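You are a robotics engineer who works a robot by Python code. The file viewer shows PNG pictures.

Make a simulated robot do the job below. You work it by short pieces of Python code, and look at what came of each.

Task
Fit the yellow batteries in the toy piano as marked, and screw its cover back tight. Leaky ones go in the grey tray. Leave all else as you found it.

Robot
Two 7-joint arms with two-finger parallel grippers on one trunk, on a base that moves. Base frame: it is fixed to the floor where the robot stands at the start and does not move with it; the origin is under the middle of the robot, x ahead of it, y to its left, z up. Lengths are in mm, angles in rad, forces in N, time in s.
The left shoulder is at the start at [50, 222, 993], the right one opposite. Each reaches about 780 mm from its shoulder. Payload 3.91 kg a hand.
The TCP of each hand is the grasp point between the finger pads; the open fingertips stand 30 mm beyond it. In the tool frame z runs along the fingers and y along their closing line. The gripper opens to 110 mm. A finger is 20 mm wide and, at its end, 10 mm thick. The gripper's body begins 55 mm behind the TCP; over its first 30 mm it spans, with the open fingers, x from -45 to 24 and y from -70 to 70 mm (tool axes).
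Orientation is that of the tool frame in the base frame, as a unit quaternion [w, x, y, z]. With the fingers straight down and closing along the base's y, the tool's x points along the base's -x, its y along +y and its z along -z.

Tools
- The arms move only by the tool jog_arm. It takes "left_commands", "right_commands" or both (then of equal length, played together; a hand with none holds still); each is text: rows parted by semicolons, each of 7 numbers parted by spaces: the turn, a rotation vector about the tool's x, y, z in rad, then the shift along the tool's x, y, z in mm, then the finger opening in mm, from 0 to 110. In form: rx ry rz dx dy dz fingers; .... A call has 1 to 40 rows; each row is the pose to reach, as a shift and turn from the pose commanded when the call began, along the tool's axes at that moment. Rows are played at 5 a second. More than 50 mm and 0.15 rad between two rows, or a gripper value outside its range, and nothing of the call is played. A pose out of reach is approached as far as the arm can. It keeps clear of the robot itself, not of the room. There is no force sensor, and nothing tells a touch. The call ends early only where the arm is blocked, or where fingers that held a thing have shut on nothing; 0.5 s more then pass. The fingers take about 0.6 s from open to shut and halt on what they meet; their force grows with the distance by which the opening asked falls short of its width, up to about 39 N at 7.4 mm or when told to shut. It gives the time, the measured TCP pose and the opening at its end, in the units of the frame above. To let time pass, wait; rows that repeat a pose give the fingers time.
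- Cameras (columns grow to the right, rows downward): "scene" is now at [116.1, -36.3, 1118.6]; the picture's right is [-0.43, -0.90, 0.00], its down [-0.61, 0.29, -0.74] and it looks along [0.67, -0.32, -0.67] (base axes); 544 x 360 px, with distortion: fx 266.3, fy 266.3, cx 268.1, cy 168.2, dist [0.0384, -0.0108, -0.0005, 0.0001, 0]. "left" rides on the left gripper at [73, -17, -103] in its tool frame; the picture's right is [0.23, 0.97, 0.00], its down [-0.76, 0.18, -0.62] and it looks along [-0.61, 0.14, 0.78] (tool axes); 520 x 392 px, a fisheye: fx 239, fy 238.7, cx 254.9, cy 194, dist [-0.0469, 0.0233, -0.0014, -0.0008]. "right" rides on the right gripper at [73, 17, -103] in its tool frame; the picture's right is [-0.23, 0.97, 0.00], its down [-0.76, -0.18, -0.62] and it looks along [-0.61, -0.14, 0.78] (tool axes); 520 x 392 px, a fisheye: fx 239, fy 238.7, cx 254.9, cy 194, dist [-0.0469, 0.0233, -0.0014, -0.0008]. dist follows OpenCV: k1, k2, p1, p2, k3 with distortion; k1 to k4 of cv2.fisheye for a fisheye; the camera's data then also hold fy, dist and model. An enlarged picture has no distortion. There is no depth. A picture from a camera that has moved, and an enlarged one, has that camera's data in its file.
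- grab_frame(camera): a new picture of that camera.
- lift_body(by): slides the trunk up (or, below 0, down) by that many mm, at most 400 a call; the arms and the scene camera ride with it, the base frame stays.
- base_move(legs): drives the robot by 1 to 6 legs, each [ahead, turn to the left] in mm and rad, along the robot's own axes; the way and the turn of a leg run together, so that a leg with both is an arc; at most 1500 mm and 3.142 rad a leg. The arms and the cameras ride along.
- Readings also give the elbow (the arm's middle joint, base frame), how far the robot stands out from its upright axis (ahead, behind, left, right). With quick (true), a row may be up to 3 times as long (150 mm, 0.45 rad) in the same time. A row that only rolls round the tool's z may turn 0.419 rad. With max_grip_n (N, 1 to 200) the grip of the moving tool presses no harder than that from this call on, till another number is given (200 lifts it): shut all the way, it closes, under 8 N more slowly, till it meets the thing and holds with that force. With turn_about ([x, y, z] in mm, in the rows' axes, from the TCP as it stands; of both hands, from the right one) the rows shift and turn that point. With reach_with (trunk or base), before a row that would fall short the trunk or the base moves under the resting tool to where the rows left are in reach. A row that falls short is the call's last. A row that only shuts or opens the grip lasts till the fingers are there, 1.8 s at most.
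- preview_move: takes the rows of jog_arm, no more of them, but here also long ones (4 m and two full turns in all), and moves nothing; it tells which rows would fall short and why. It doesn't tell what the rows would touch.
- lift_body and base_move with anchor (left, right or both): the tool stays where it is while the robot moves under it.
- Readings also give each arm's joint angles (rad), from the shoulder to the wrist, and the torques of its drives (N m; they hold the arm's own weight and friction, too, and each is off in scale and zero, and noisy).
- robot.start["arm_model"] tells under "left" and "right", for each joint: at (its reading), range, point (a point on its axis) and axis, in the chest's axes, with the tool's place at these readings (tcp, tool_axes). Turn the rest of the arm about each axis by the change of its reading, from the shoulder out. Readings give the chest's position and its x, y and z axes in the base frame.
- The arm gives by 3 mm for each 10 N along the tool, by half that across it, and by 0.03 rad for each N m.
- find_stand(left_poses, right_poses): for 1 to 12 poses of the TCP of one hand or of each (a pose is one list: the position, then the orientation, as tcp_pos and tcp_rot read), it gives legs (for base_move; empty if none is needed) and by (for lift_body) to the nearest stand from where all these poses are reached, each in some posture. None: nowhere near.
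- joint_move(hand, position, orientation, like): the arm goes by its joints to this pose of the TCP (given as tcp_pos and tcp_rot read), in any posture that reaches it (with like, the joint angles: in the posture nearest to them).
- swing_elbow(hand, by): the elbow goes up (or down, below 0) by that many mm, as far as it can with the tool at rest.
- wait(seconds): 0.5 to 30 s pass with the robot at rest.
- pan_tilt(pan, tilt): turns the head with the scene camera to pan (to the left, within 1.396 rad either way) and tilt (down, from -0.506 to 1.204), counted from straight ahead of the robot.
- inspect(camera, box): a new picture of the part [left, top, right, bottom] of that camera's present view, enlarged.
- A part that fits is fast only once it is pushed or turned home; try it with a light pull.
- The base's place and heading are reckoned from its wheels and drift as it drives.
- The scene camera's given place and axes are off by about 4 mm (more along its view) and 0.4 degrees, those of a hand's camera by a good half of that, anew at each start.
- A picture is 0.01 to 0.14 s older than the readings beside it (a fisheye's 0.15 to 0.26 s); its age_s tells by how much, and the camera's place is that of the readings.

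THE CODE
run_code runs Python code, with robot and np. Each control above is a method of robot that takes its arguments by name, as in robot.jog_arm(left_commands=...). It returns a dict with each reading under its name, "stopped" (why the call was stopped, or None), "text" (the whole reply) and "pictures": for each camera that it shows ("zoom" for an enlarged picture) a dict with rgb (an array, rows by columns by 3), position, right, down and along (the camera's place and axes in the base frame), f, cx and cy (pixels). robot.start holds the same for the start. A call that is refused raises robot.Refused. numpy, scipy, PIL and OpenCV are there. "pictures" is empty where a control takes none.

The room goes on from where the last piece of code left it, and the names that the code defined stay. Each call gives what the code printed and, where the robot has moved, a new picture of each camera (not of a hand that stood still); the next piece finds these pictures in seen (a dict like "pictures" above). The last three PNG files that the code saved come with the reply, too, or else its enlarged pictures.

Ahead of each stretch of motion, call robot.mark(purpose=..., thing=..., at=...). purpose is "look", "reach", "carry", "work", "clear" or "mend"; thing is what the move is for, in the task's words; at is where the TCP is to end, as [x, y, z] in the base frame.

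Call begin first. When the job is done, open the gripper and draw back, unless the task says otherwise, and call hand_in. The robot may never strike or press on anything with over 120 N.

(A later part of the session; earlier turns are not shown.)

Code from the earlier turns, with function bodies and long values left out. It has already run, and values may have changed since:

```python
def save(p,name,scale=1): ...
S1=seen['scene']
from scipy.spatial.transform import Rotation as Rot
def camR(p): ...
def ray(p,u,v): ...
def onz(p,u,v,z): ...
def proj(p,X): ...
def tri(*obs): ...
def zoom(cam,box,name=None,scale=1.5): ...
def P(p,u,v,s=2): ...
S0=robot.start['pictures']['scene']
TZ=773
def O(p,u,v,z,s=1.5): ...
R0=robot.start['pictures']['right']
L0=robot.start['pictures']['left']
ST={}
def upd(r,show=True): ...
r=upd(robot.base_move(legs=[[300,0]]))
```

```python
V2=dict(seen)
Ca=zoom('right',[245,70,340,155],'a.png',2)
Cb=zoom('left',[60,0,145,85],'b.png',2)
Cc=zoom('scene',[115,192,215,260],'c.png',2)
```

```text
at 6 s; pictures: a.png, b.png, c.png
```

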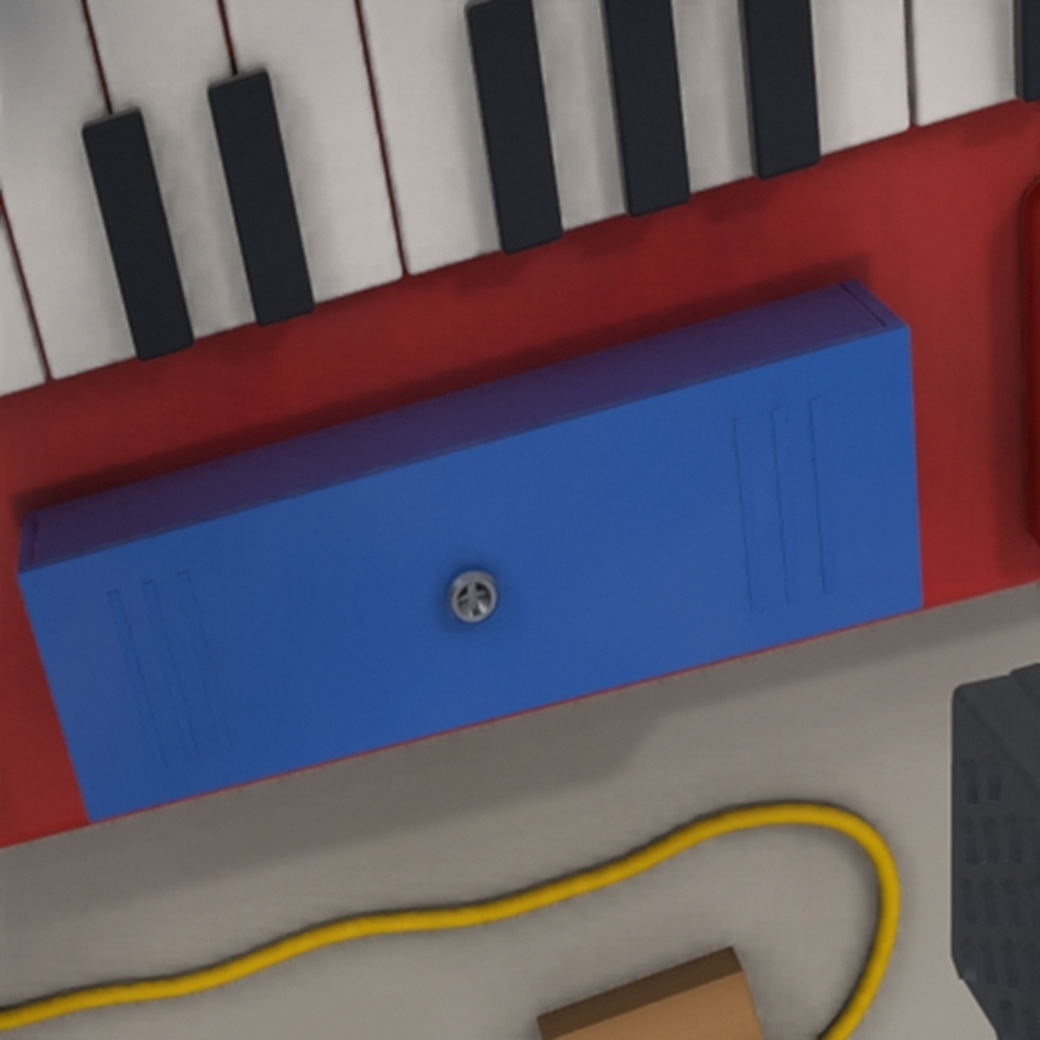

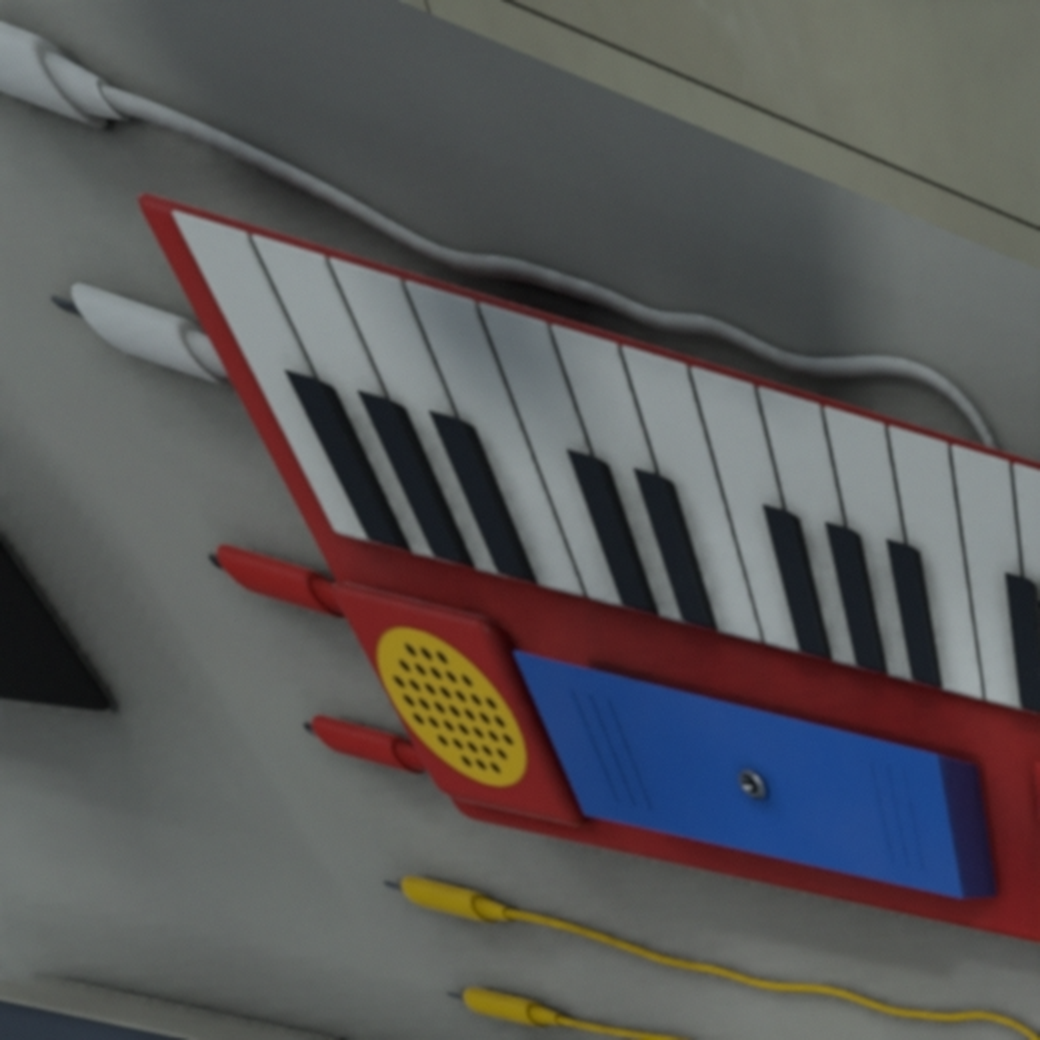

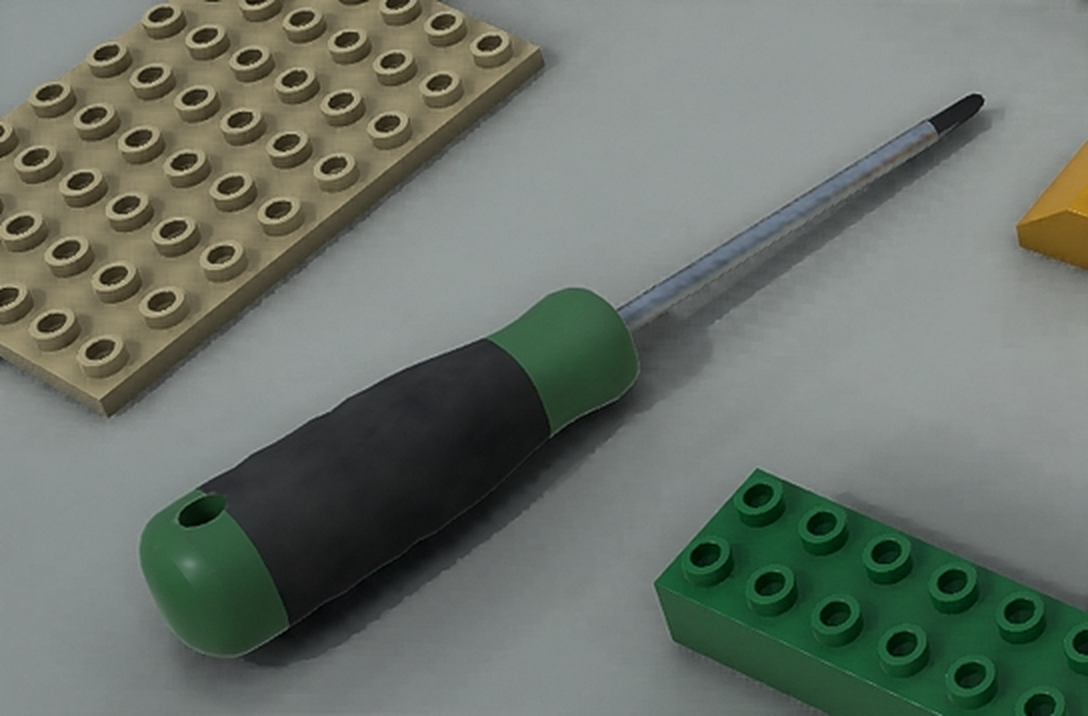

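```python
print('screw',tri(P(Ca,473,597),P(Cb,749,784)))
for a,b in [((18,573),(514,650)),((91,822),(586,816)),((922,608),(962,898)),((909,326),(940,755))]: print(tri(P(Ca,*a),P(Cb,*b)))
print('bottom',tri(P(Ca,857,281),P(Cb,976,765)))
Cd=zoom('left',[400,75,480,155],'a.png',2)
def crop(p,u,v,h,name,s=8):
    u=int(round(u));v=int(round(v))
    a=p['rgb'][max(v-h,0):v+h,max(u-h,0):u+h]; save(a,name,s); return (max(u-h,0),max(v-h,0))
Ce=zoom('right',[283,104,303,124],'b.png',2)
print(Ca['f'],Ce['f'])
```

```text
screw (array([ 718.462, -252.607,  848.359]), [0.69, 0.69])
(array([ 698.721, -324.375,  845.319]), [0.58, 0.58])
(array([ 744.177, -322.842,  844.829]), [0.9, 0.9])
(array([ 738.273, -179.87 ,  844.238]), [0.29, 0.29])
(array([ 693.414, -181.258,  842.957]), [0.05, 0.05])
bottom (array([ 693.349, -181.685,  814.193]), [0.13, 0.13])
1113.8 1939.8
at 6 s; pictures: a.png, b.png
```

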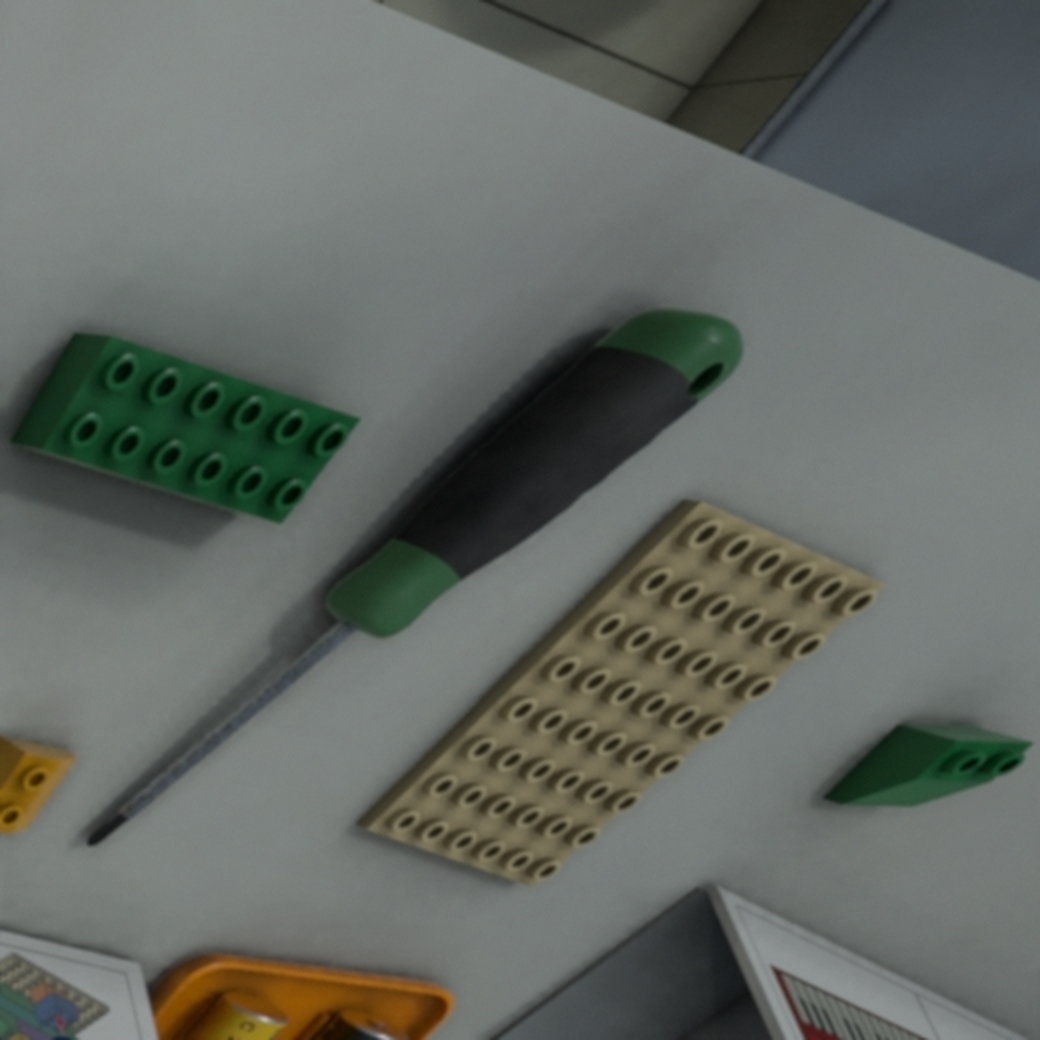

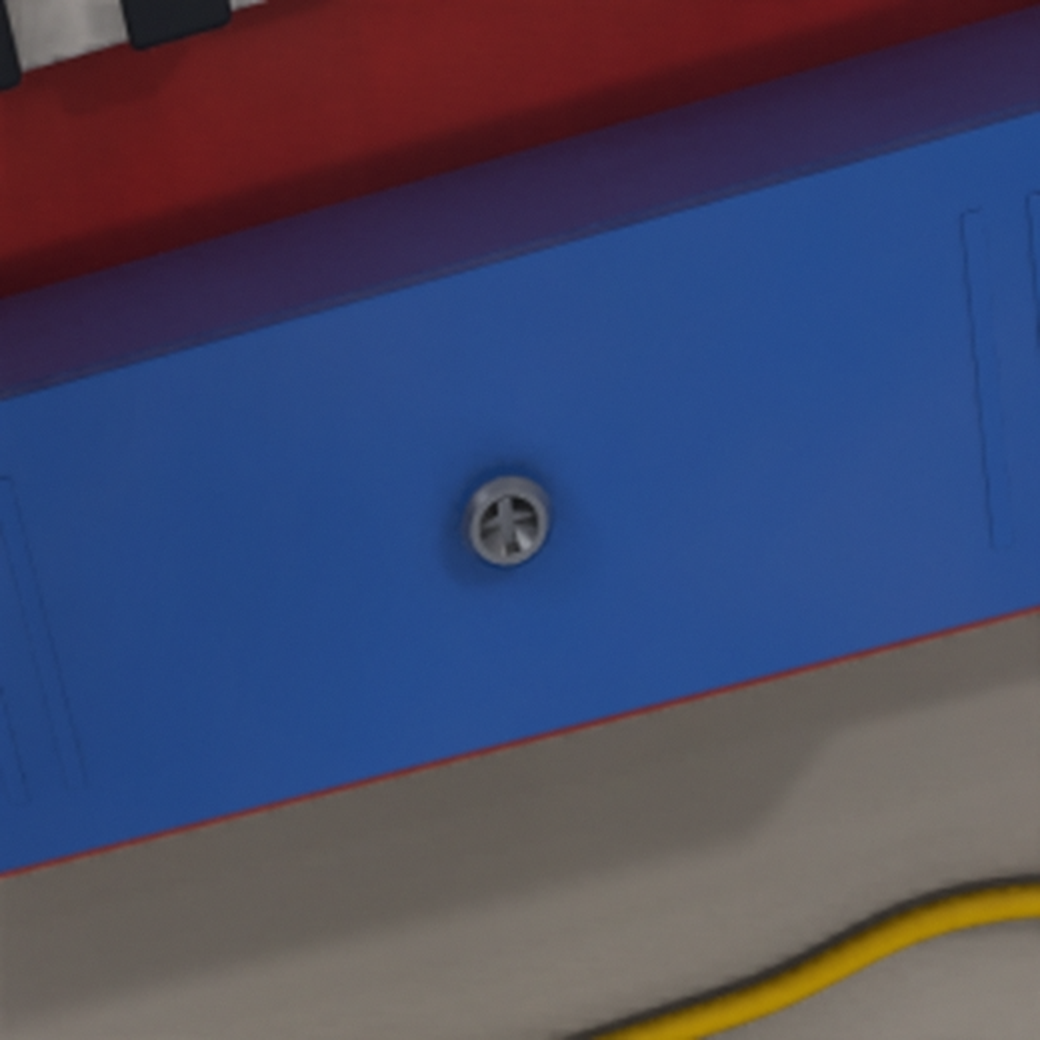

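```python
print('tip',tri(P(Cc,982,97),P(Cd,89,843)))
print('tipblack',tri(P(Cc,935,127),P(Cd,123,818)))
print('shaft',tri(P(Cc,627,318),P(Cd,347,626)))
print('hole',tri(P(Cc,202,510),P(Cd,706,377)))
print('butt ctr',tri(P(Cc,205,585),P(Cd,690,350)))
print('collar ctr',tri(P(Cc,588,345),P(Cd,375,598)))
print('plate corner',tri(P(Cc,107,417),P(Cd,683,500)),tri(P(Cc,545,66),P(Cd,360,827)))
print('brick corner',tri(P(Cc,654,582),P(Cd,359,419)),tri(P(Cc,756,468),P(Cd,282,521)))
o,d=ray(*P(Cc,380,470)); 
for nm,a,b,X in [('butt',(200,490),(289,624),[628,447,788]),('mid',(350,398),(432,535),[660,437,787]),('neck',(490,337),(553,435),[690,428,786]),('collar',(565,290),(630,390),[705,424,785]),('shaft',(770,215),(781,234),[755,410,783])]:
    d1=ray(*P(Cc,*a))[1];d2=ray(*P(Cc,*b))[1];print(nm,np.linalg.norm(d1-d2)*np.linalg.norm(np.array(X)-o))
AM=robot.start['arm_model']
def q2R(q): return Rot.from_quat([q[1],q[2],q[3],q[0]]).as_matrix()
def R2q(R):
    q=Rot.from_matrix(R).as_quat(); return [float(q[3]),float(q[0]),float(q[1]),float(q[2])]
def fk(h,q,chest=None):
    m=AM[h];R=np.eye(3);t=np.zeros(3);pts=[]
    for i in range(7):
        a=np.array(m['axis'][i]);a/=np.linalg.norm(a);p=np.array(m['point'][i])
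        pts.append(R@p+t)
        Ri=Rot.from_rotvec(a*(q[i]-m['at'][i])).as_matrix()
        t=t+R@(p-Ri@p);R=R@Ri
    pos=R@np.array(m['tcp'])+t;Rt=R@np.array(m['tool_axes']).T
    cp,cR=chest if chest else (np.array(ST['chest position']),np.array(ST['chest axes']).T)
    return cp+cR@pos,cR@Rt,[cp+cR@x for x in pts]
from scipy.optimize import least_squares
def ik(h,pos,R,q0=None,chest=None,w=0.5):
    q0=np.array(ST[h+'_joint angles'] if q0 is None else q0,float);rg=np.array(AM[h]['range'])
    def f(q):
        p,Rr,_=fk(h,q,chest);return np.r_[p-pos,300*Rot.from_matrix(Rr@R.T).as_rotvec(),w*(q-q0)]
    s=least_squares(f,np.clip(q0,rg[:,0]+.01,rg[:,1]-.01),bounds=(rg[:,0],rg[:,1]))
    return s.x,np.linalg.norm(s.fun[:6]),fk(h,s.x,chest)[2][3]
def Rxz(x,z):
    z=np.array(z,float);z/=np.linalg.norm(z);x=np.array(x,float);x-=z*(x@z);x/=np.linalg.norm(x);return np.array([x,np.cross(z,x),z]).T
def az(d): return np.array([np.cos(np.radians(d)),np.sin(np.radians(d)),0.])
DOWN=np.array([0,0,-1.]);UP=-DOWN
def Rd(a): return Rxz(az(a),DOWN)
print(fk('left',ST['left_joint angles'])[0],fk('right',ST['right_joint angles'])[0])
qp=ik('left',np.array([690,428,806]),Rd(-18),[1.0,0.6,-0.9,1.3,-1,1.2,0]);print(qp)
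for a in(-60,-75,-90,-105):
  for q0 in([1,0.4,-1,1.5,0,0.8,-1.5],[1,0.4,-1,1.5,-2.5,0.8,1.5],[1,0.4,-1,1.5,0.5,-0.8,-1.5],[1,0.4,-1,1.5,0.5,-0.8,1.5]):
    print(a,ik('left',np.array([640,-90,990]),Rxz(DOWN,az(a)),q0))
print(ik('right',np.array([640,-90,1050]),Rd(-90),[0,2,0.5,1.9,-.9,1.5,1.5]))
```

```text
tip (array([797.464, 395.863, 778.543]), [1.42, 1.42])
tipblack (array([783.967, 400.197, 779.253]), [0.75, 0.75])
shaft (array([699.285, 418.774, 787.264]), [1.22, 1.22])
hole (array([613.296, 446.977, 804.352]), [1.22, 1.22])
butt ctr (array([606.441, 444.932, 792.589]), [0.81, 0.81])
collar ctr (array([689.115, 420.446, 787.648]), [1.54, 1.54])
plate corner (array([636.918, 516.344, 770.444]), [1.09, 1.09]) (array([765.533, 509.462, 771.153]), [0.13, 0.13])
brick corner (array([645.526, 363.02 , 791.465]), [1.14, 1.14]) (array([676.152, 362.254, 792.547]), [1.3, 1.3])
butt 32.96698847814838
mid 33.858575057310254
neck 25.495376120466933
collar 26.583078233647704
shaft 5.14051010409872
[ 763.105   16.545 1091.243] [ 654.738 -300.793 1107.841]
(array([ 0.837,  1.311, -1.139,  1.674, -1.779,  1.31 ,  0.035]), np.float64(0.0015055179843865747), array([ 422.759,  504.376, 1074.295]))
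-60 (array([ 0.095,  0.196, -0.764,  2.27 ,  0.488, -0.629, -0.19 ]), np.float64(0.003868649822573921), array([389.898, 265.894, 839.13 ]))
-60 (array([-0.097, -0.043, -0.594,  2.271, -2.483,  0.804,  2.548]), np.float64(0.002431894006221201), array([335.404, 197.545, 833.97 ]))
-60 (array([-0.063,  0.007, -0.624,  2.27 ,  0.636, -0.766, -0.523]), np.float64(0.0021520061119669337), array([345.262, 211.905, 832.921]))
-60 (array([ 0.683,  0.53 , -1.316,  2.27 , -0.284, -0.548,  1.044]), np.float64(0.0018227991560357138), array([519.7  , 355.39 , 927.481]))
-75 (array([ 0.527,  0.506, -1.028,  2.171,  0.922, -0.357, -0.152]), np.float64(0.0036179341999642194), array([491.543, 350.767, 904.004]))
-75 (array([ 0.215,  0.253, -0.691,  2.171, -2.049,  0.698,  2.571]), np.float64(0.00215268655510067), array([424.704, 283.553, 849.648]))
-75 (array([ 0.245,  0.287, -0.724,  2.171,  1.089, -0.657, -0.538]), np.float64(0.0017495372517809112), array([432.126, 292.938, 854.041]))
-75 (array([ 0.874,  0.618, -1.392,  2.17 , -0.013, -0.19 ,  0.975]), np.float64(0.001222304612380618), array([544.533, 377.953, 970.669]))
-90 (array([ 1.382,  0.594, -1.865,  2.016,  0.968,  0.295,  0.266]), np.float64(0.004249163314737772), array([ 599.175,  372.38 , 1076.869]))
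-90 (array([ 0.43 ,  0.357, -0.772,  2.016, -1.519,  0.738,  2.276]), np.float64(0.00121162769499237), array([478.919, 312.522, 879.137]))
-90 (array([ 0.403,  0.331, -0.739,  2.016,  1.598, -0.775, -0.864]), np.float64(0.0012944376067098148), array([473.354, 305.386, 873.874]))
-90 (array([ 1.122,  0.626, -1.572,  2.015,  0.   ,  0.182,  1.121]), np.float64(0.0014179984640154731), array([ 575.349,  379.744, 1021.16 ]))
-105 (array([ 1.587,  0.464, -2.074,  1.821,  0.646,  0.649,  0.694]), np.float64(0.003567616018358139), array([ 621.646,  339.288, 1125.783]))
-105 (array([ 0.509,  0.265, -0.715,  1.821, -1.267,  1.05 ,  2.075]), np.float64(0.0011999832614499957), array([502.3  , 286.747, 884.441]))
-105 (array([ 0.478,  0.23 , -0.671,  1.821,  1.832, -1.094, -1.051]), np.float64(0.001339600040585003), array([496.144, 277.174, 878.38 ]))
-105 (array([ 1.224,  0.556, -1.625,  1.821, -0.096,  0.553,  1.278]), np.float64(0.001779516148482198), array([ 594.804,  361.765, 1040.428]))
(array([-0.999,  2.566,  1.336,  2.048, -1.106,  1.443,  2.956]), np.float64(0.014117516528469098), array([ 569.662, -368.669, 1267.908]))
at 6 s; pictures: none, as the robot has not moved
```

```python
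def pose(h): return np.array(ST[h+'_tcp_pos'],float),q2R(ST[h+'_tcp_rot'])
GR={'left':110.,'right':110.}
def rv(R): return Rot.from_matrix(R).as_rotvec()
def RV(v): return Rot.from_rotvec(v).as_matrix()
def dense(h,wps,blend=30,start=None):
    p,R=start if start else pose(h);g=GR[h];out=[(p,R,g)]
    for w in wps:
        p1=np.array(w[0],float);R1=R if w[1] is None else w[1];g1=g if len(w)<3 or w[2] is None else w[2]
        dv=rv(R1@R.T);n=max(2,int(np.ceil(max(np.linalg.norm(p1-p),np.linalg.norm(dv)*280,abs(g1-g)*.5))))
        for i in range(1,n+1):
            s=i/n;out.append((p+(p1-p)*s,RV(dv*s)@R,g+(g1-g)*s))
        p,R,g=p1,R1,g1
    if blend and len(wps)>1:
        Ps=np.array([o[0] for o in out]);N=len(Ps);new=[]
        for i in range(N):
            k=int(min(blend,i,N-1-i));new.append((Ps[i-k:i+k+1].mean(0),out[i][1],out[i][2]))
        out=new
    return out
def cost(D,v,w):
    c=[0]
    for a,b in zip(D[:-1],D[1:]): c.append(c[-1]+max(np.linalg.norm(b[0]-a[0])/v,np.linalg.norm(rv(b[1]@a[1].T))/w,abs(b[2]-a[2])/40,1e-6))
    return np.array(c)
def steps(n):
    s=np.ones(n)
    if n>=3: s[0]=.5;s[-1]=.4
    if n>=6: s[1]=.85;s[-2]=.75
    return s
def nrows(C):
    n=1
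    while steps(n).sum()<C[-1]: n+=1
    return n
def sample(D,C,n):
    t=np.cumsum(steps(n));t=t/t[-1]*C[-1];o=[]
    for x in t:
        i=min(max(int(np.searchsorted(C,x)),1),len(D)-1);s=min(1,(x-C[i-1])/(C[i]-C[i-1]));a,b=D[i-1],D[i]
        o.append((a[0]+(b[0]-a[0])*s,RV(rv(b[1]@a[1].T)*s)@a[1],a[2]+(b[2]-a[2])*s))
    return o
def torows(p0,R0,L):
    return '; '.join('%.5f %.5f %.5f %.3f %.3f %.3f %.1f'%(*rv(R0.T@R),*(R0.T@(p-p0)),min(110,max(0,g))) for p,R,g in L)
def move(left=None,right=None,v=40,w=0.14,blend=30,preview=False,show=True,**kw):
    W={h:x for h,x in(('left',left),('right',right)) if x is not None}
    D={h:dense(h,W[h],blend) for h in W};C={h:cost(D[h],v,w) for h in W};n=max(nrows(C[h]) for h in W)
    assert n<=40,n
    L={h:sample(D[h],C[h],n) for h in W}
    args={h+'_commands':torows(*pose(h),L[h]) for h in W}
    if preview:
        r=robot.preview_move(**args);print(n,'rows;',r['text']);return r
    r=robot.jog_arm(**args,**kw)
    for h in W: GR[h]=L[h][-1][2]
    upd(r,False);print('rows',n,'t',r['time_s'],'stopped',r['stopped'])
    if r['stopped']: print(r['text'])
    for h in W: rep(h,L[h][-1])
    return r
def rep(h,goal=None):
    p,R=pose(h)
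    print(h,p,'z',R[:,2],'xaz %.1f'%np.degrees(np.arctan2(R[1,0],R[0,0])),'g',ST[h+'_grip_width'],'\n  q',ST[h+'_joint angles'],'tau',ST[h+'_joint torques'],'elb',ST[h+'_elbow'],'chest',ST['chest position'])
    if goal is not None: print('  err',p-goal[0],rv(R@goal[1].T))
def grip(h,g,**kw):
    r=robot.jog_arm(**{h+'_commands':'0 0 0 0 0 0 %.1f'%g},**kw);GR[h]=g;upd(r,False);print('stopped',r['stopped']);rep(h);return r
DRV_A=az(-14.4)*np.cos(.075)+DOWN*np.sin(.075)
Rpick=Rxz(DRV_A,DOWN-DRV_A*(DOWN@DRV_A))
wp=[([690,423,905],Rpick,56)]
print(rv(Rpick@pose('left')[1].T))
r=move(left=wp,preview=True)
```

```text
[ 0.108 -0.014  2.888]
23 rows; every row is in reach
at 6 s; pictures: scene
```

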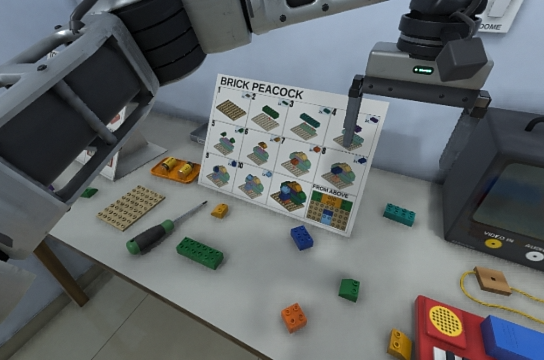

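```python
robot.mark(purpose='reach',thing='screwdriver',at=[684,423,806])
r=move(left=[([689,422,880],Rpick,56)])
```

```text
rows 23 t 11.3 stopped None
left [687.9 422.4 881.7] z [-0.068  0.021 -0.997] xaz -14.4 g 56.8 
  q [1.588, 1.347, -1.792, 1.733, -1.592, 1.438, 0.136] tau [9.47, 0.31, 6.59, 0.75, -0.03, 0.11, -0.17] elb [430.2, 506.1, 1128.5] chest [298.3, -0.9, 1130.7]
  err [-1.1  0.4  1.7] [ 0.002 -0.005  0.001]
at 11 s; pictures: scene, left
```

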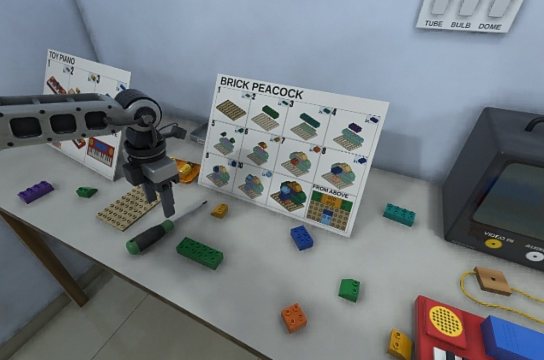

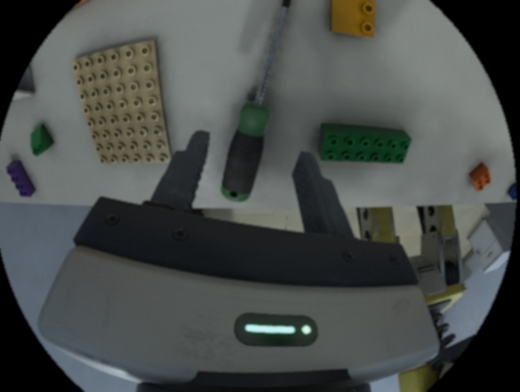

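```python
Ka=zoom('scene',[20,45,160,180],'a.png',2)
Da=zoom('left',[160,10,360,210],'b.png',2)
Db=zoom('scene',[115,185,225,260],'c.png',2)
```

```text
at 11 s; pictures: a.png, b.png, c.png
```

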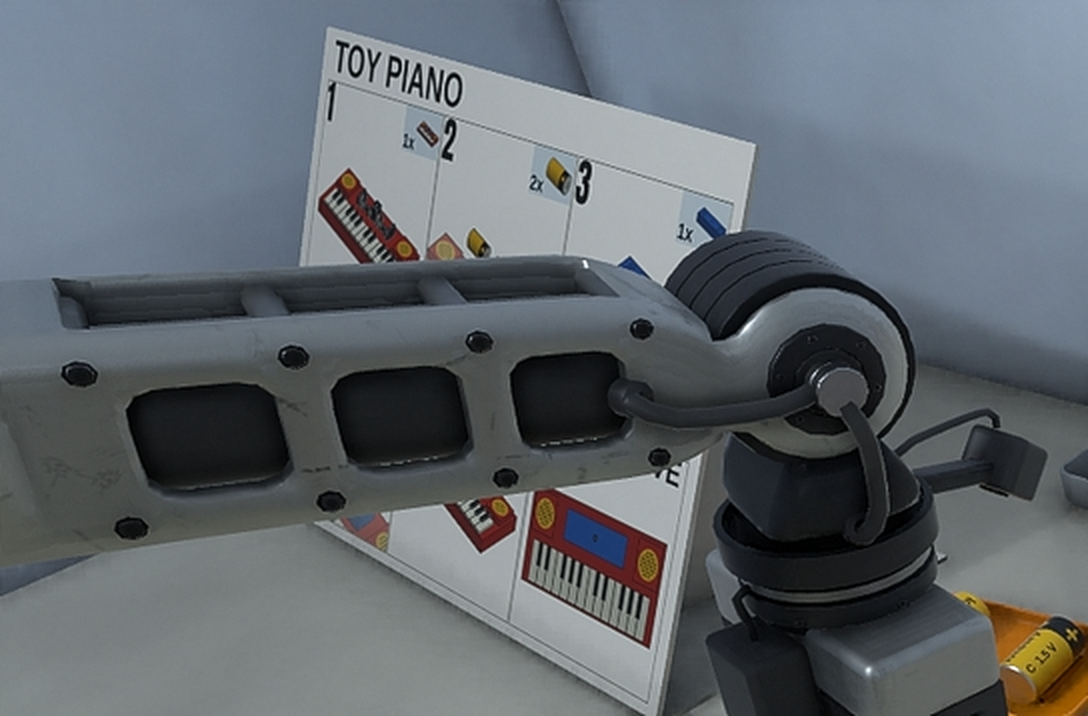

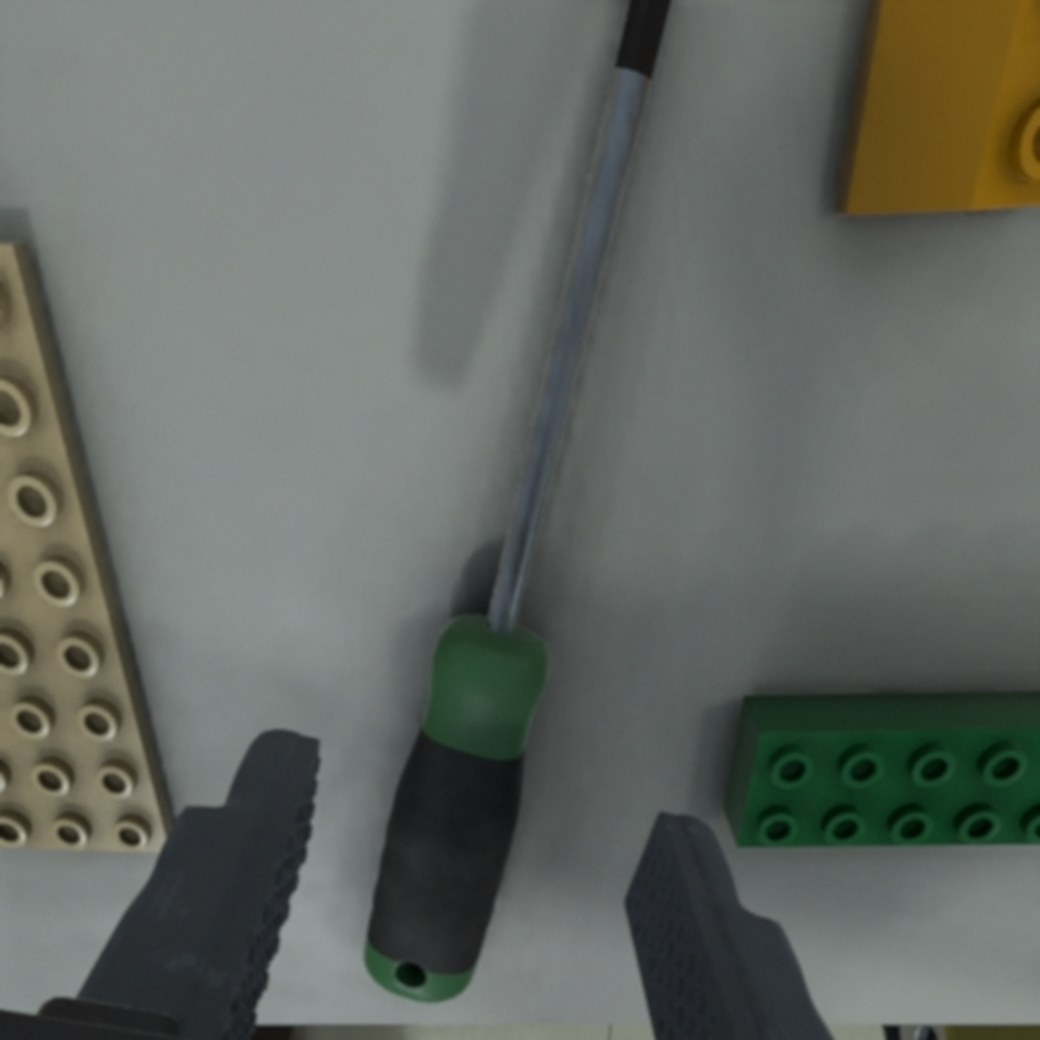

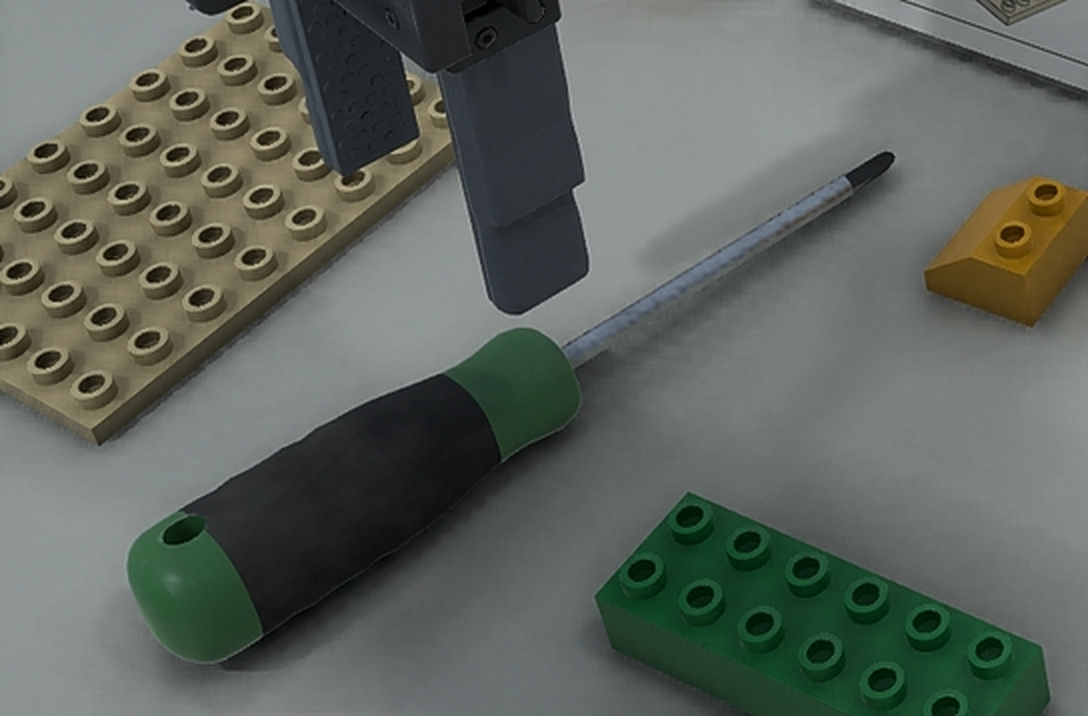

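```python
def totool(h,X):
    p,R=pose(h);return R.T@(np.array(X)-p)
for nm,a,b in [('tipblack',(633,72),(849,182)),('hole',(410,975),(183,529)),('brick',(760,730),(690,492)),('brick2',(752,846),(595,595))]:
    X,e=tri(P(Da,*a),P(Db,*b));print(nm,X,e,totool('left',X))
for nm,a,b in [('tipblack',(633,72),(123,818)),('hole',(410,975),(706,377)),('brick',(760,730),(282,521)),('brick2',(752,846),(359,419))]:
    X,e=tri(P(Da,*a),P(Cd,*b));print(nm,X,e,totool('left',X))
X=O(Da,502,628,786,2);print('shaft root',X,totool('left',X))
X=O(Da,490,665,787,2);print('collar',X,totool('left',X))
print('table',O(Da,744,697,772,2))
p,R=pose('left')
print(proj(Da,[p+R@np.array(v) for v in [(10,-28.4,30),(10,28.4,30),(-10,28.4,30)]])*2+.5)
print(proj(Db,[p+R@np.array(v) for v in [(10,-28.4,30),(-10,-28.4,30)]])*2+.5)
```

```text
tipblack [782.236 400.262 781.377] [0.67, 0.67] [103.746  -1.652  93.21 ]
hole [612.305 446.923 807.963] [0.91, 0.91] [-73.889  -4.762  79.189]
brick [675.698 362.653 794.329] [0.74, 0.74] [ 9.179 61.181 86.746]
brick2 [644.201 360.322 796.525] [0.73, 0.73] [-20.837  71.249  86.645]
tipblack [782.884 400.225 778.264] [0.99, 0.99] [104.601  -1.766  96.271]
hole [611.656 446.877 805.202] [2.24, 2.24] [-74.309  -4.548  81.986]
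brick [674.887 362.071 791.639] [1.06, 1.06] [ 8.73  61.955 89.472]
brick2 [644.855 359.105 795.044] [0.99, 0.99] [-19.799  72.271  88.053]
shaft root [696.015 422.224 786.   ] [14.667 -1.542 94.904]
collar [688.057 425.021 787.   ] [ 6.215 -2.279 94.505]
table [672.741 361.955 772.   ]
[[340.019 742.915]
 [669.834 814.555]
 [631.466 908.329]]
[[426.999 124.451]
 [347.413 166.144]]
at 11 s; pictures: none, as the robot has not moved
```

```python
p,R=pose('left')
DRV_HOME=p+R@np.array([0,-0.5,75.5])
robot.mark(purpose='reach',thing='screwdriver',at=DRV_HOME.tolist())
r=move(left=[(DRV_HOME,Rpick,50)],v=30)
DRV_HOME=pose('left')[0]
r=grip('left',0)
```

```text
rows 4 t 12.3 stopped None
left [684.5 423.3 811.1] z [-0.076  0.02  -0.997] xaz -14.2 g 50.1 
  q [1.429, 1.29, -1.841, 1.653, -1.635, 1.246, 0.131] tau [5.62, 0.51, 2.99, 1.3, 0.17, -0.46, -0.16] elb [446.7, 500.3, 1116.9] chest [296.5, -1.6, 1133.6]
  err [ 1.601 -1.142  4.708] [0.001 0.003 0.003]
stopped None
left [685.9 423.7 810. ] z [-0.072  0.017 -0.997] xaz -14.0 g 26.4 
  q [1.429, 1.292, -1.841, 1.658, -1.635, 1.244, 0.136] tau [6.56, 0.99, 3.31, -0.33, -0.28, -0.54, -0.18] elb [445.1, 500.6, 1113.4] chest [296.7, -1.6, 1133.3]
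at 13 s; pictures: scene, left
```

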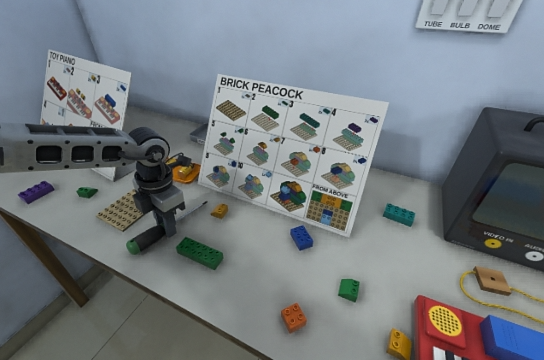

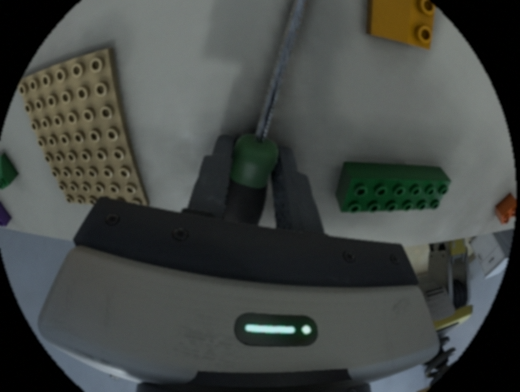

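```python
Ka=zoom('scene',[35,48,135,130],'a.png',2)
Da2=zoom('left',[190,90,320,220],'b.png',2)
Db2=zoom('scene',[115,195,205,260],'c.png',2)
```

```text
at 13 s; pictures: a.png, b.png, c.png
```

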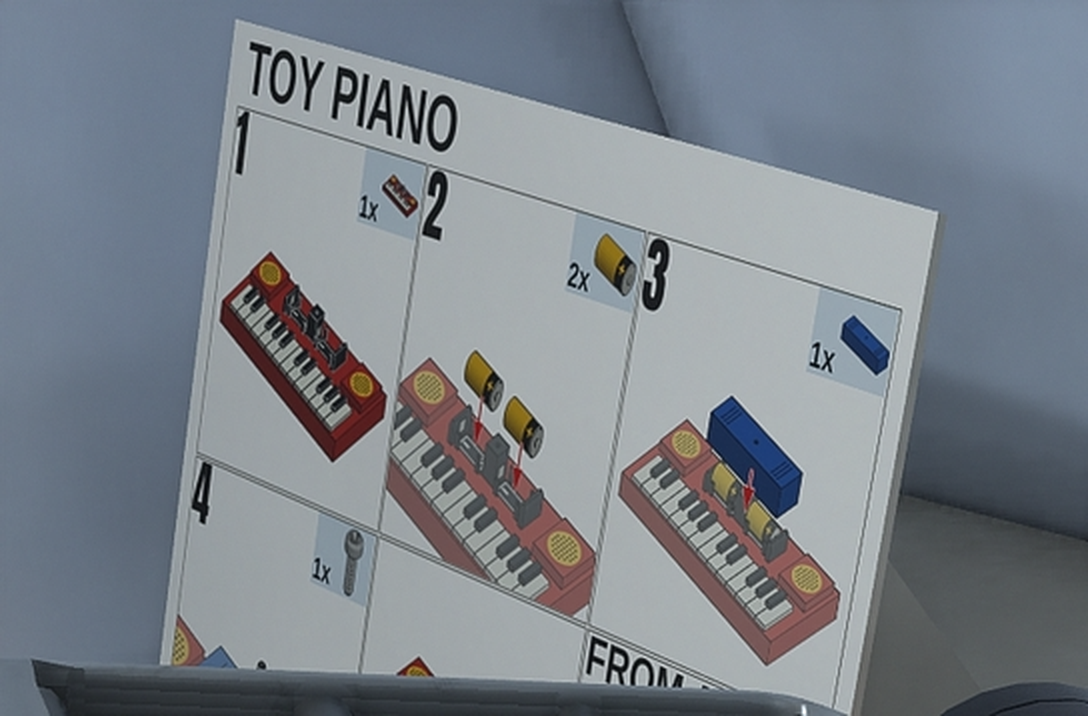

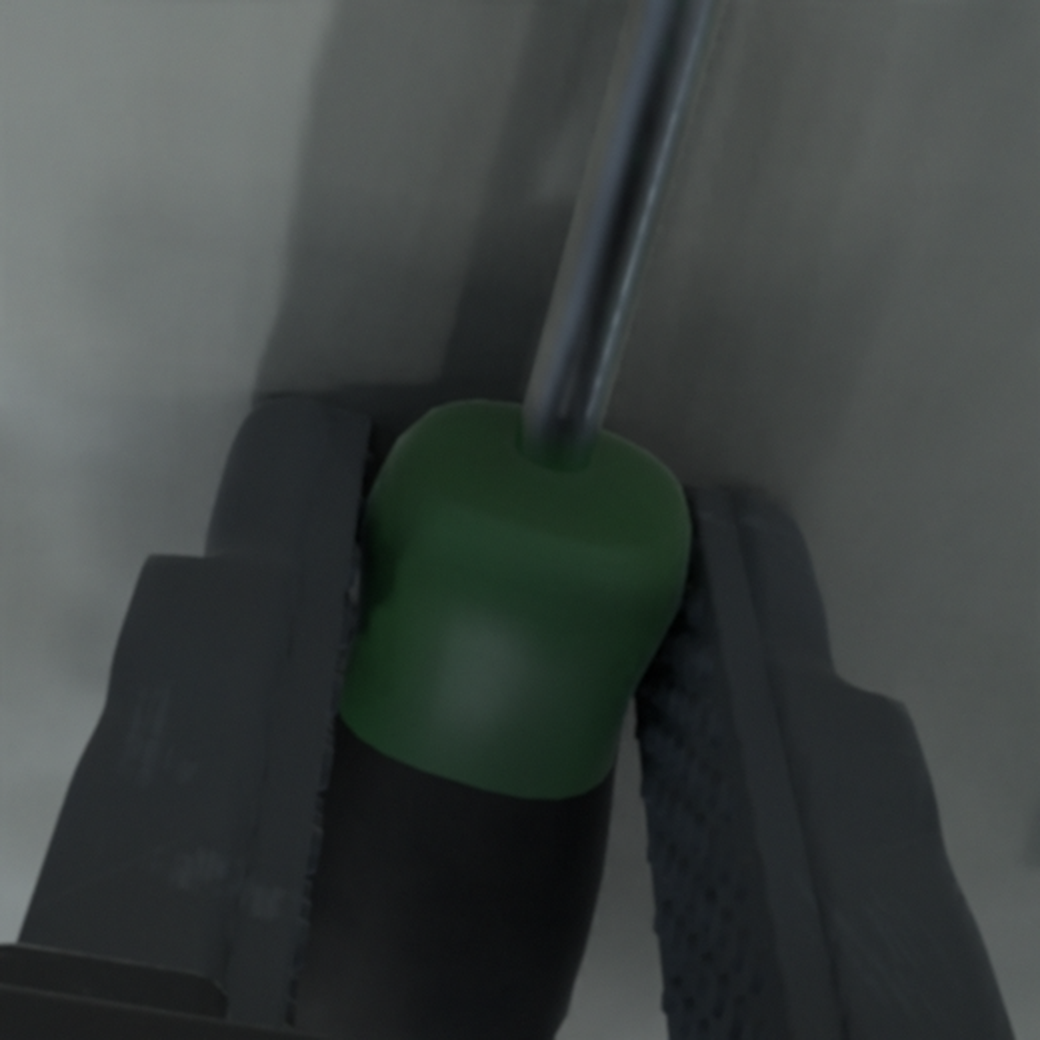

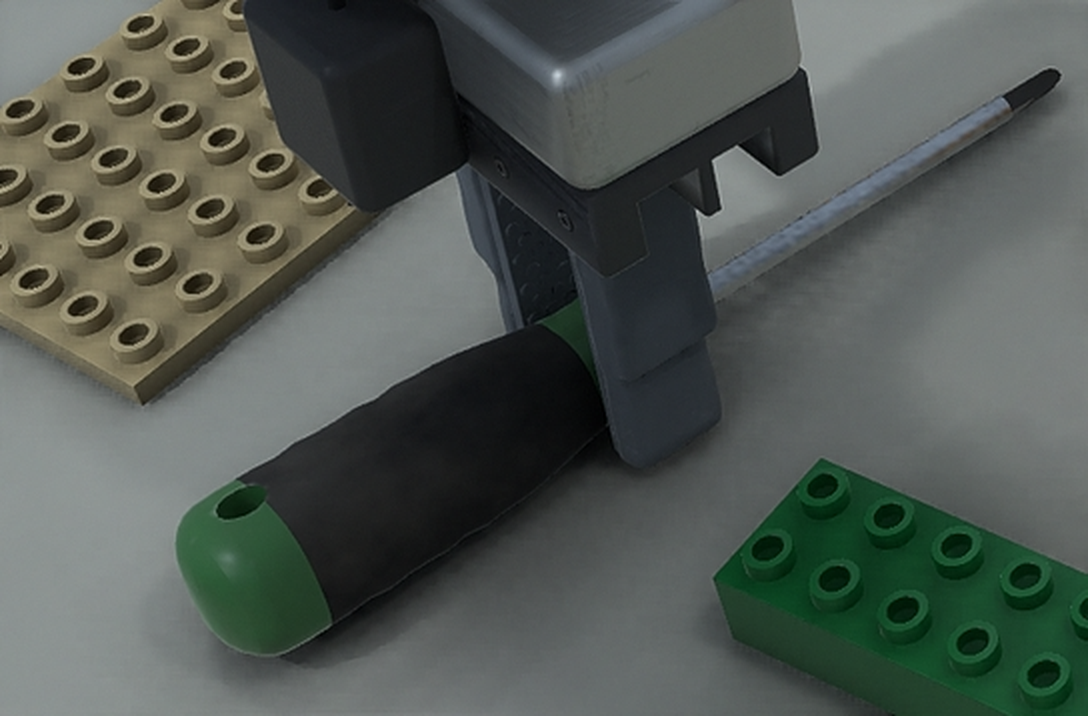

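```python
Ea=zoom('left',[330,130,460,230],'a.png',2)
Eb=zoom('left',[10,40,170,210],'b.png',2)
p,R=pose('left');g=ST['left_grip_width']/2
print(proj(Da2,[p+R@np.array(v) for v in [(10,-g,30),(10,g,30)]])*2+.5)
print(proj(Db2,[p+R@np.array(v) for v in [(10,g+10,30),(-10,g+10,30),(-10,g,30)]])*2+.5)
print(R.T@(Ea['position']-p), R.T@camR(seen['left']))
POSE_E=pose('left')
```

```text
[[388.091 403.11 ]
 [691.738 468.527]]
[[730.83  401.075]
 [646.417 455.761]
 [618.214 430.7  ]]
[  71.588  -16.265 -104.932] [[ 0.226 -0.763 -0.606]
 [ 0.974  0.176  0.141]
 [-0.    -0.622  0.783]]
at 13 s; pictures: a.png, b.png
```

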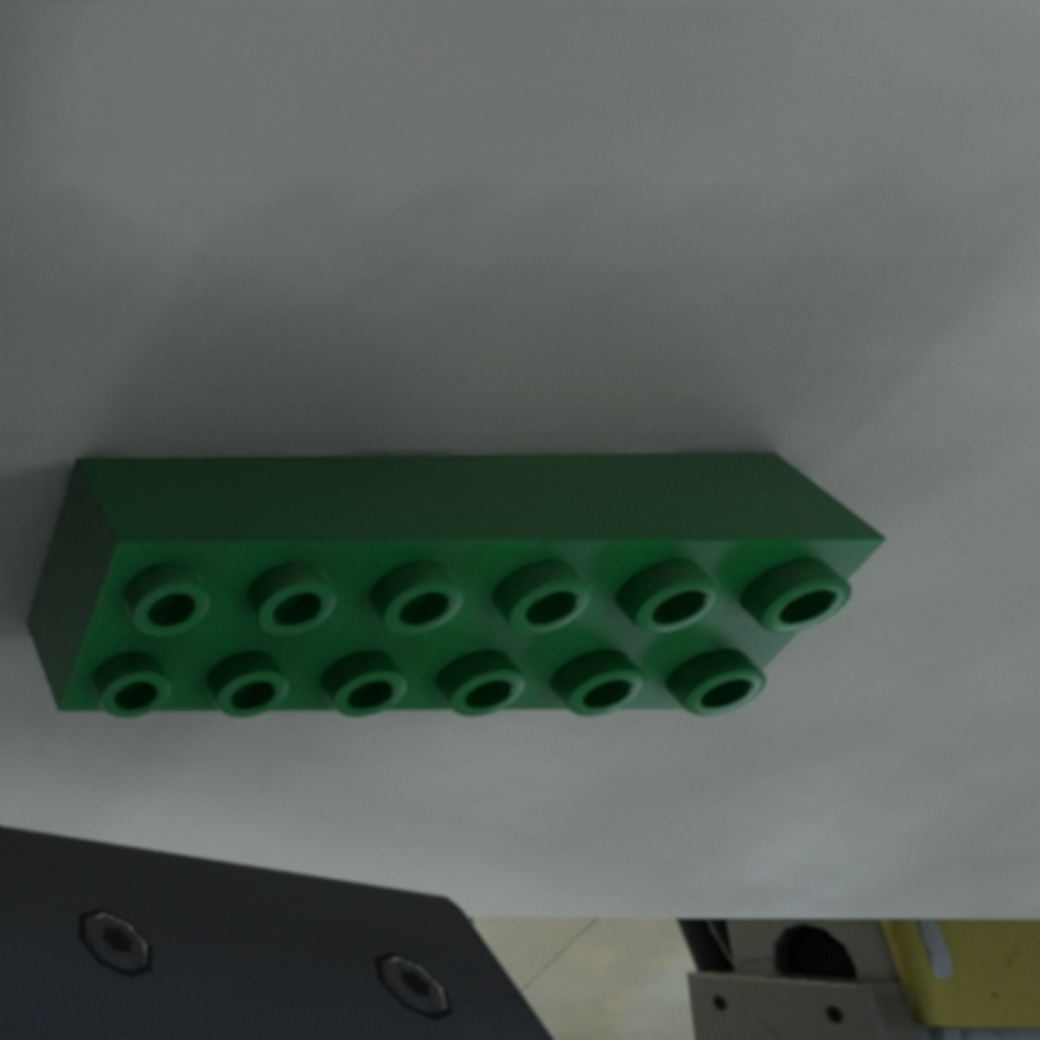

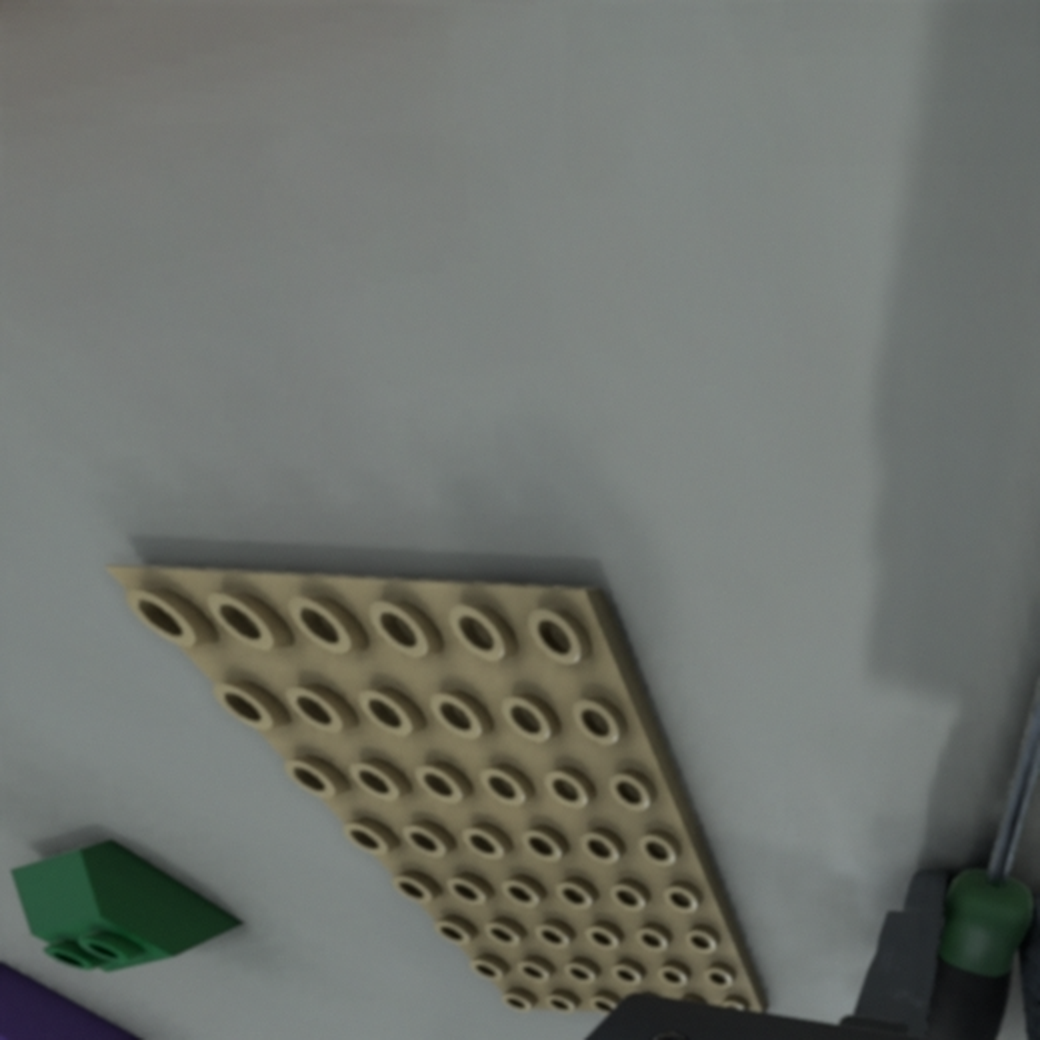

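```python
r=robot.grab_frame(camera='left');print(r.keys());print(r['text'])
HC={}
for h in('left','right'):
    for nm,rd,pc in[('start',robot.start,robot.start['pictures'][h])]:
        R=q2R(rd[h+'_tcp_rot']);p=np.array(rd[h+'_tcp_pos']);HC[h]=(R.T@(pc['position']-p),R.T@camR(pc));print(h,nm,HC[h])
print(V2['left']['position'],V2['right']['position'])
for zz in (793,796,799):
    a=O(Ea,118,541,zz,2);b=O(Ea,885,538,zz,2);c=O(Ea,60,710,zz,2);print(zz,a,np.linalg.norm(a-b),np.linalg.norm(a-c))
for zz in (773,776,779):
    a=O(Ea,77,460,zz,2);b=O(Ea,776,453,zz,2);print(zz,a,np.linalg.norm(a-b))
for zz in (783,786,789):
    a=O(Eb,161,617,zz,2);b=O(Eb,556,636,zz,2);c=O(Eb,719,976,zz,2);print(zz,a,np.linalg.norm(a-b)/5,np.linalg.norm(c-b)/6)
print(tri(P(Ea,118,541),P(Da,760,730),P(Cd,282,521)),tri(P(Ea,118,541),P(Db2,822,458)))
```

```text
dict_keys(['stopped', 'text', 'taken', 'pictures'])
taken
left start (array([  72.4,  -15.6, -103.1]), array([[ 0.228, -0.762, -0.606],
       [ 0.974,  0.178,  0.142],
       [-0.   , -0.623,  0.782]]))
right start (array([  74. ,   17.7, -103.5]), array([[-0.226, -0.761, -0.608],
       [ 0.974, -0.177, -0.141],
       [-0.   , -0.624,  0.782]]))
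[ 689.4    0.6 1196.4] [ 581.3 -283.  1213.3]
793 [673.434 360.12  793.   ] 98.5366991236433 32.71386947423011
796 [675.839 361.675 796.   ] 95.99490980833008 31.87000353766365
799 [678.245 363.23  799.   ] 93.45312049301677 31.02613760109697
773 [672.496 359.776 773.   ] 99.01656180190953
776 [674.57 361.11 776.  ] 96.83718039761214
779 [676.643 362.445 779.   ] 94.65779899331493
783 [761.277 603.486 783.   ] 17.093479571438248 16.72240417433265
786 [761.405 599.137 786.   ] 16.687458679005026 16.32519742434849
789 [761.534 594.789 789.   ] 16.281437786571818 15.927990674364333
(array([674.826, 361.327, 793.108]), [1.27, 1.46, 1.39]) (array([675.479, 361.382, 795.501]), [0.05, 0.05])
at 13 s; pictures: none, as the robot has not moved
```

```python
TZ=778
CMD={'left':(np.array([684.0,424.7,805.6]),Rpick.copy()),'right':(np.array([654.3,-300.5,1110.0]),Rd(180.07))}
def move(left=None,right=None,v=40,w=0.14,blend=30,preview=False,**kw):
    W={h:x for h,x in(('left',left),('right',right)) if x is not None}
    D={h:dense(h,W[h],blend,CMD[h]) for h in W};C={h:cost(D[h],v,w) for h in W};n=max(nrows(C[h]) for h in W)
    assert n<=40,n
    L={h:sample(D[h],C[h],n) for h in W}
    return play(L,preview,**kw)
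def play(L,preview=False,**kw):
    args={h+'_commands':torows(*CMD[h],L[h]) for h in L};n=len(list(L.values())[0])
    if preview:
        r=robot.preview_move(**args);print(n,'rows;',r['text']);return r
    r=robot.jog_arm(**args,**kw)
    upd(r,False);print('rows',n,'t',r['time_s'],'stopped',r['stopped'])
    for h in L: GR[h]=L[h][-1][2];CMD[h]=(np.array(L[h][-1][0]),L[h][-1][1]);rep(h,L[h][-1])
    if r['stopped']:
        print(r['text']);raise RuntimeError('stopped')
    return r
def grip(h,g,**kw): return play({h:[(*CMD[h],g)]},**kw)
s=np.sqrt(.5)
RLH=Rxz([0,s,-s],[0,-s,-s]);PLH=np.array([700,40,1000.])
RRH=Rxz([0,s,s],[0,s,-s]);PRH0=PLH+RLH@np.array([-140,0,18.])
print(PRH0,ik('left',PLH,RLH,[1.6,0.6,-1.7,2,-1,1,2]),ik('right',PRH0,RRH,[0,2,.5,2,-.9,.8,-.5]))
wl=[(CMD['left'][0]+[3,0,80],Rpick),(PLH,RLH)]
wr=[(PRH0,RRH,56)]
r=move(left=wl,right=wr,preview=True)
```

```text
[ 700.     -71.723 1086.267] (array([ 1.723,  0.823, -1.753,  1.972, -1.063,  0.779,  2.501]), np.float64(0.0012159347632539404), array([ 560.904,  425.787, 1163.244])) (array([-0.815,  2.36 ,  0.922,  1.94 , -0.464,  0.778, -0.975]), np.float64(0.001830164453517155), array([ 517.08 , -422.185, 1276.856]))
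18 rows; every row is in reach
at 13 s; pictures: scene
```

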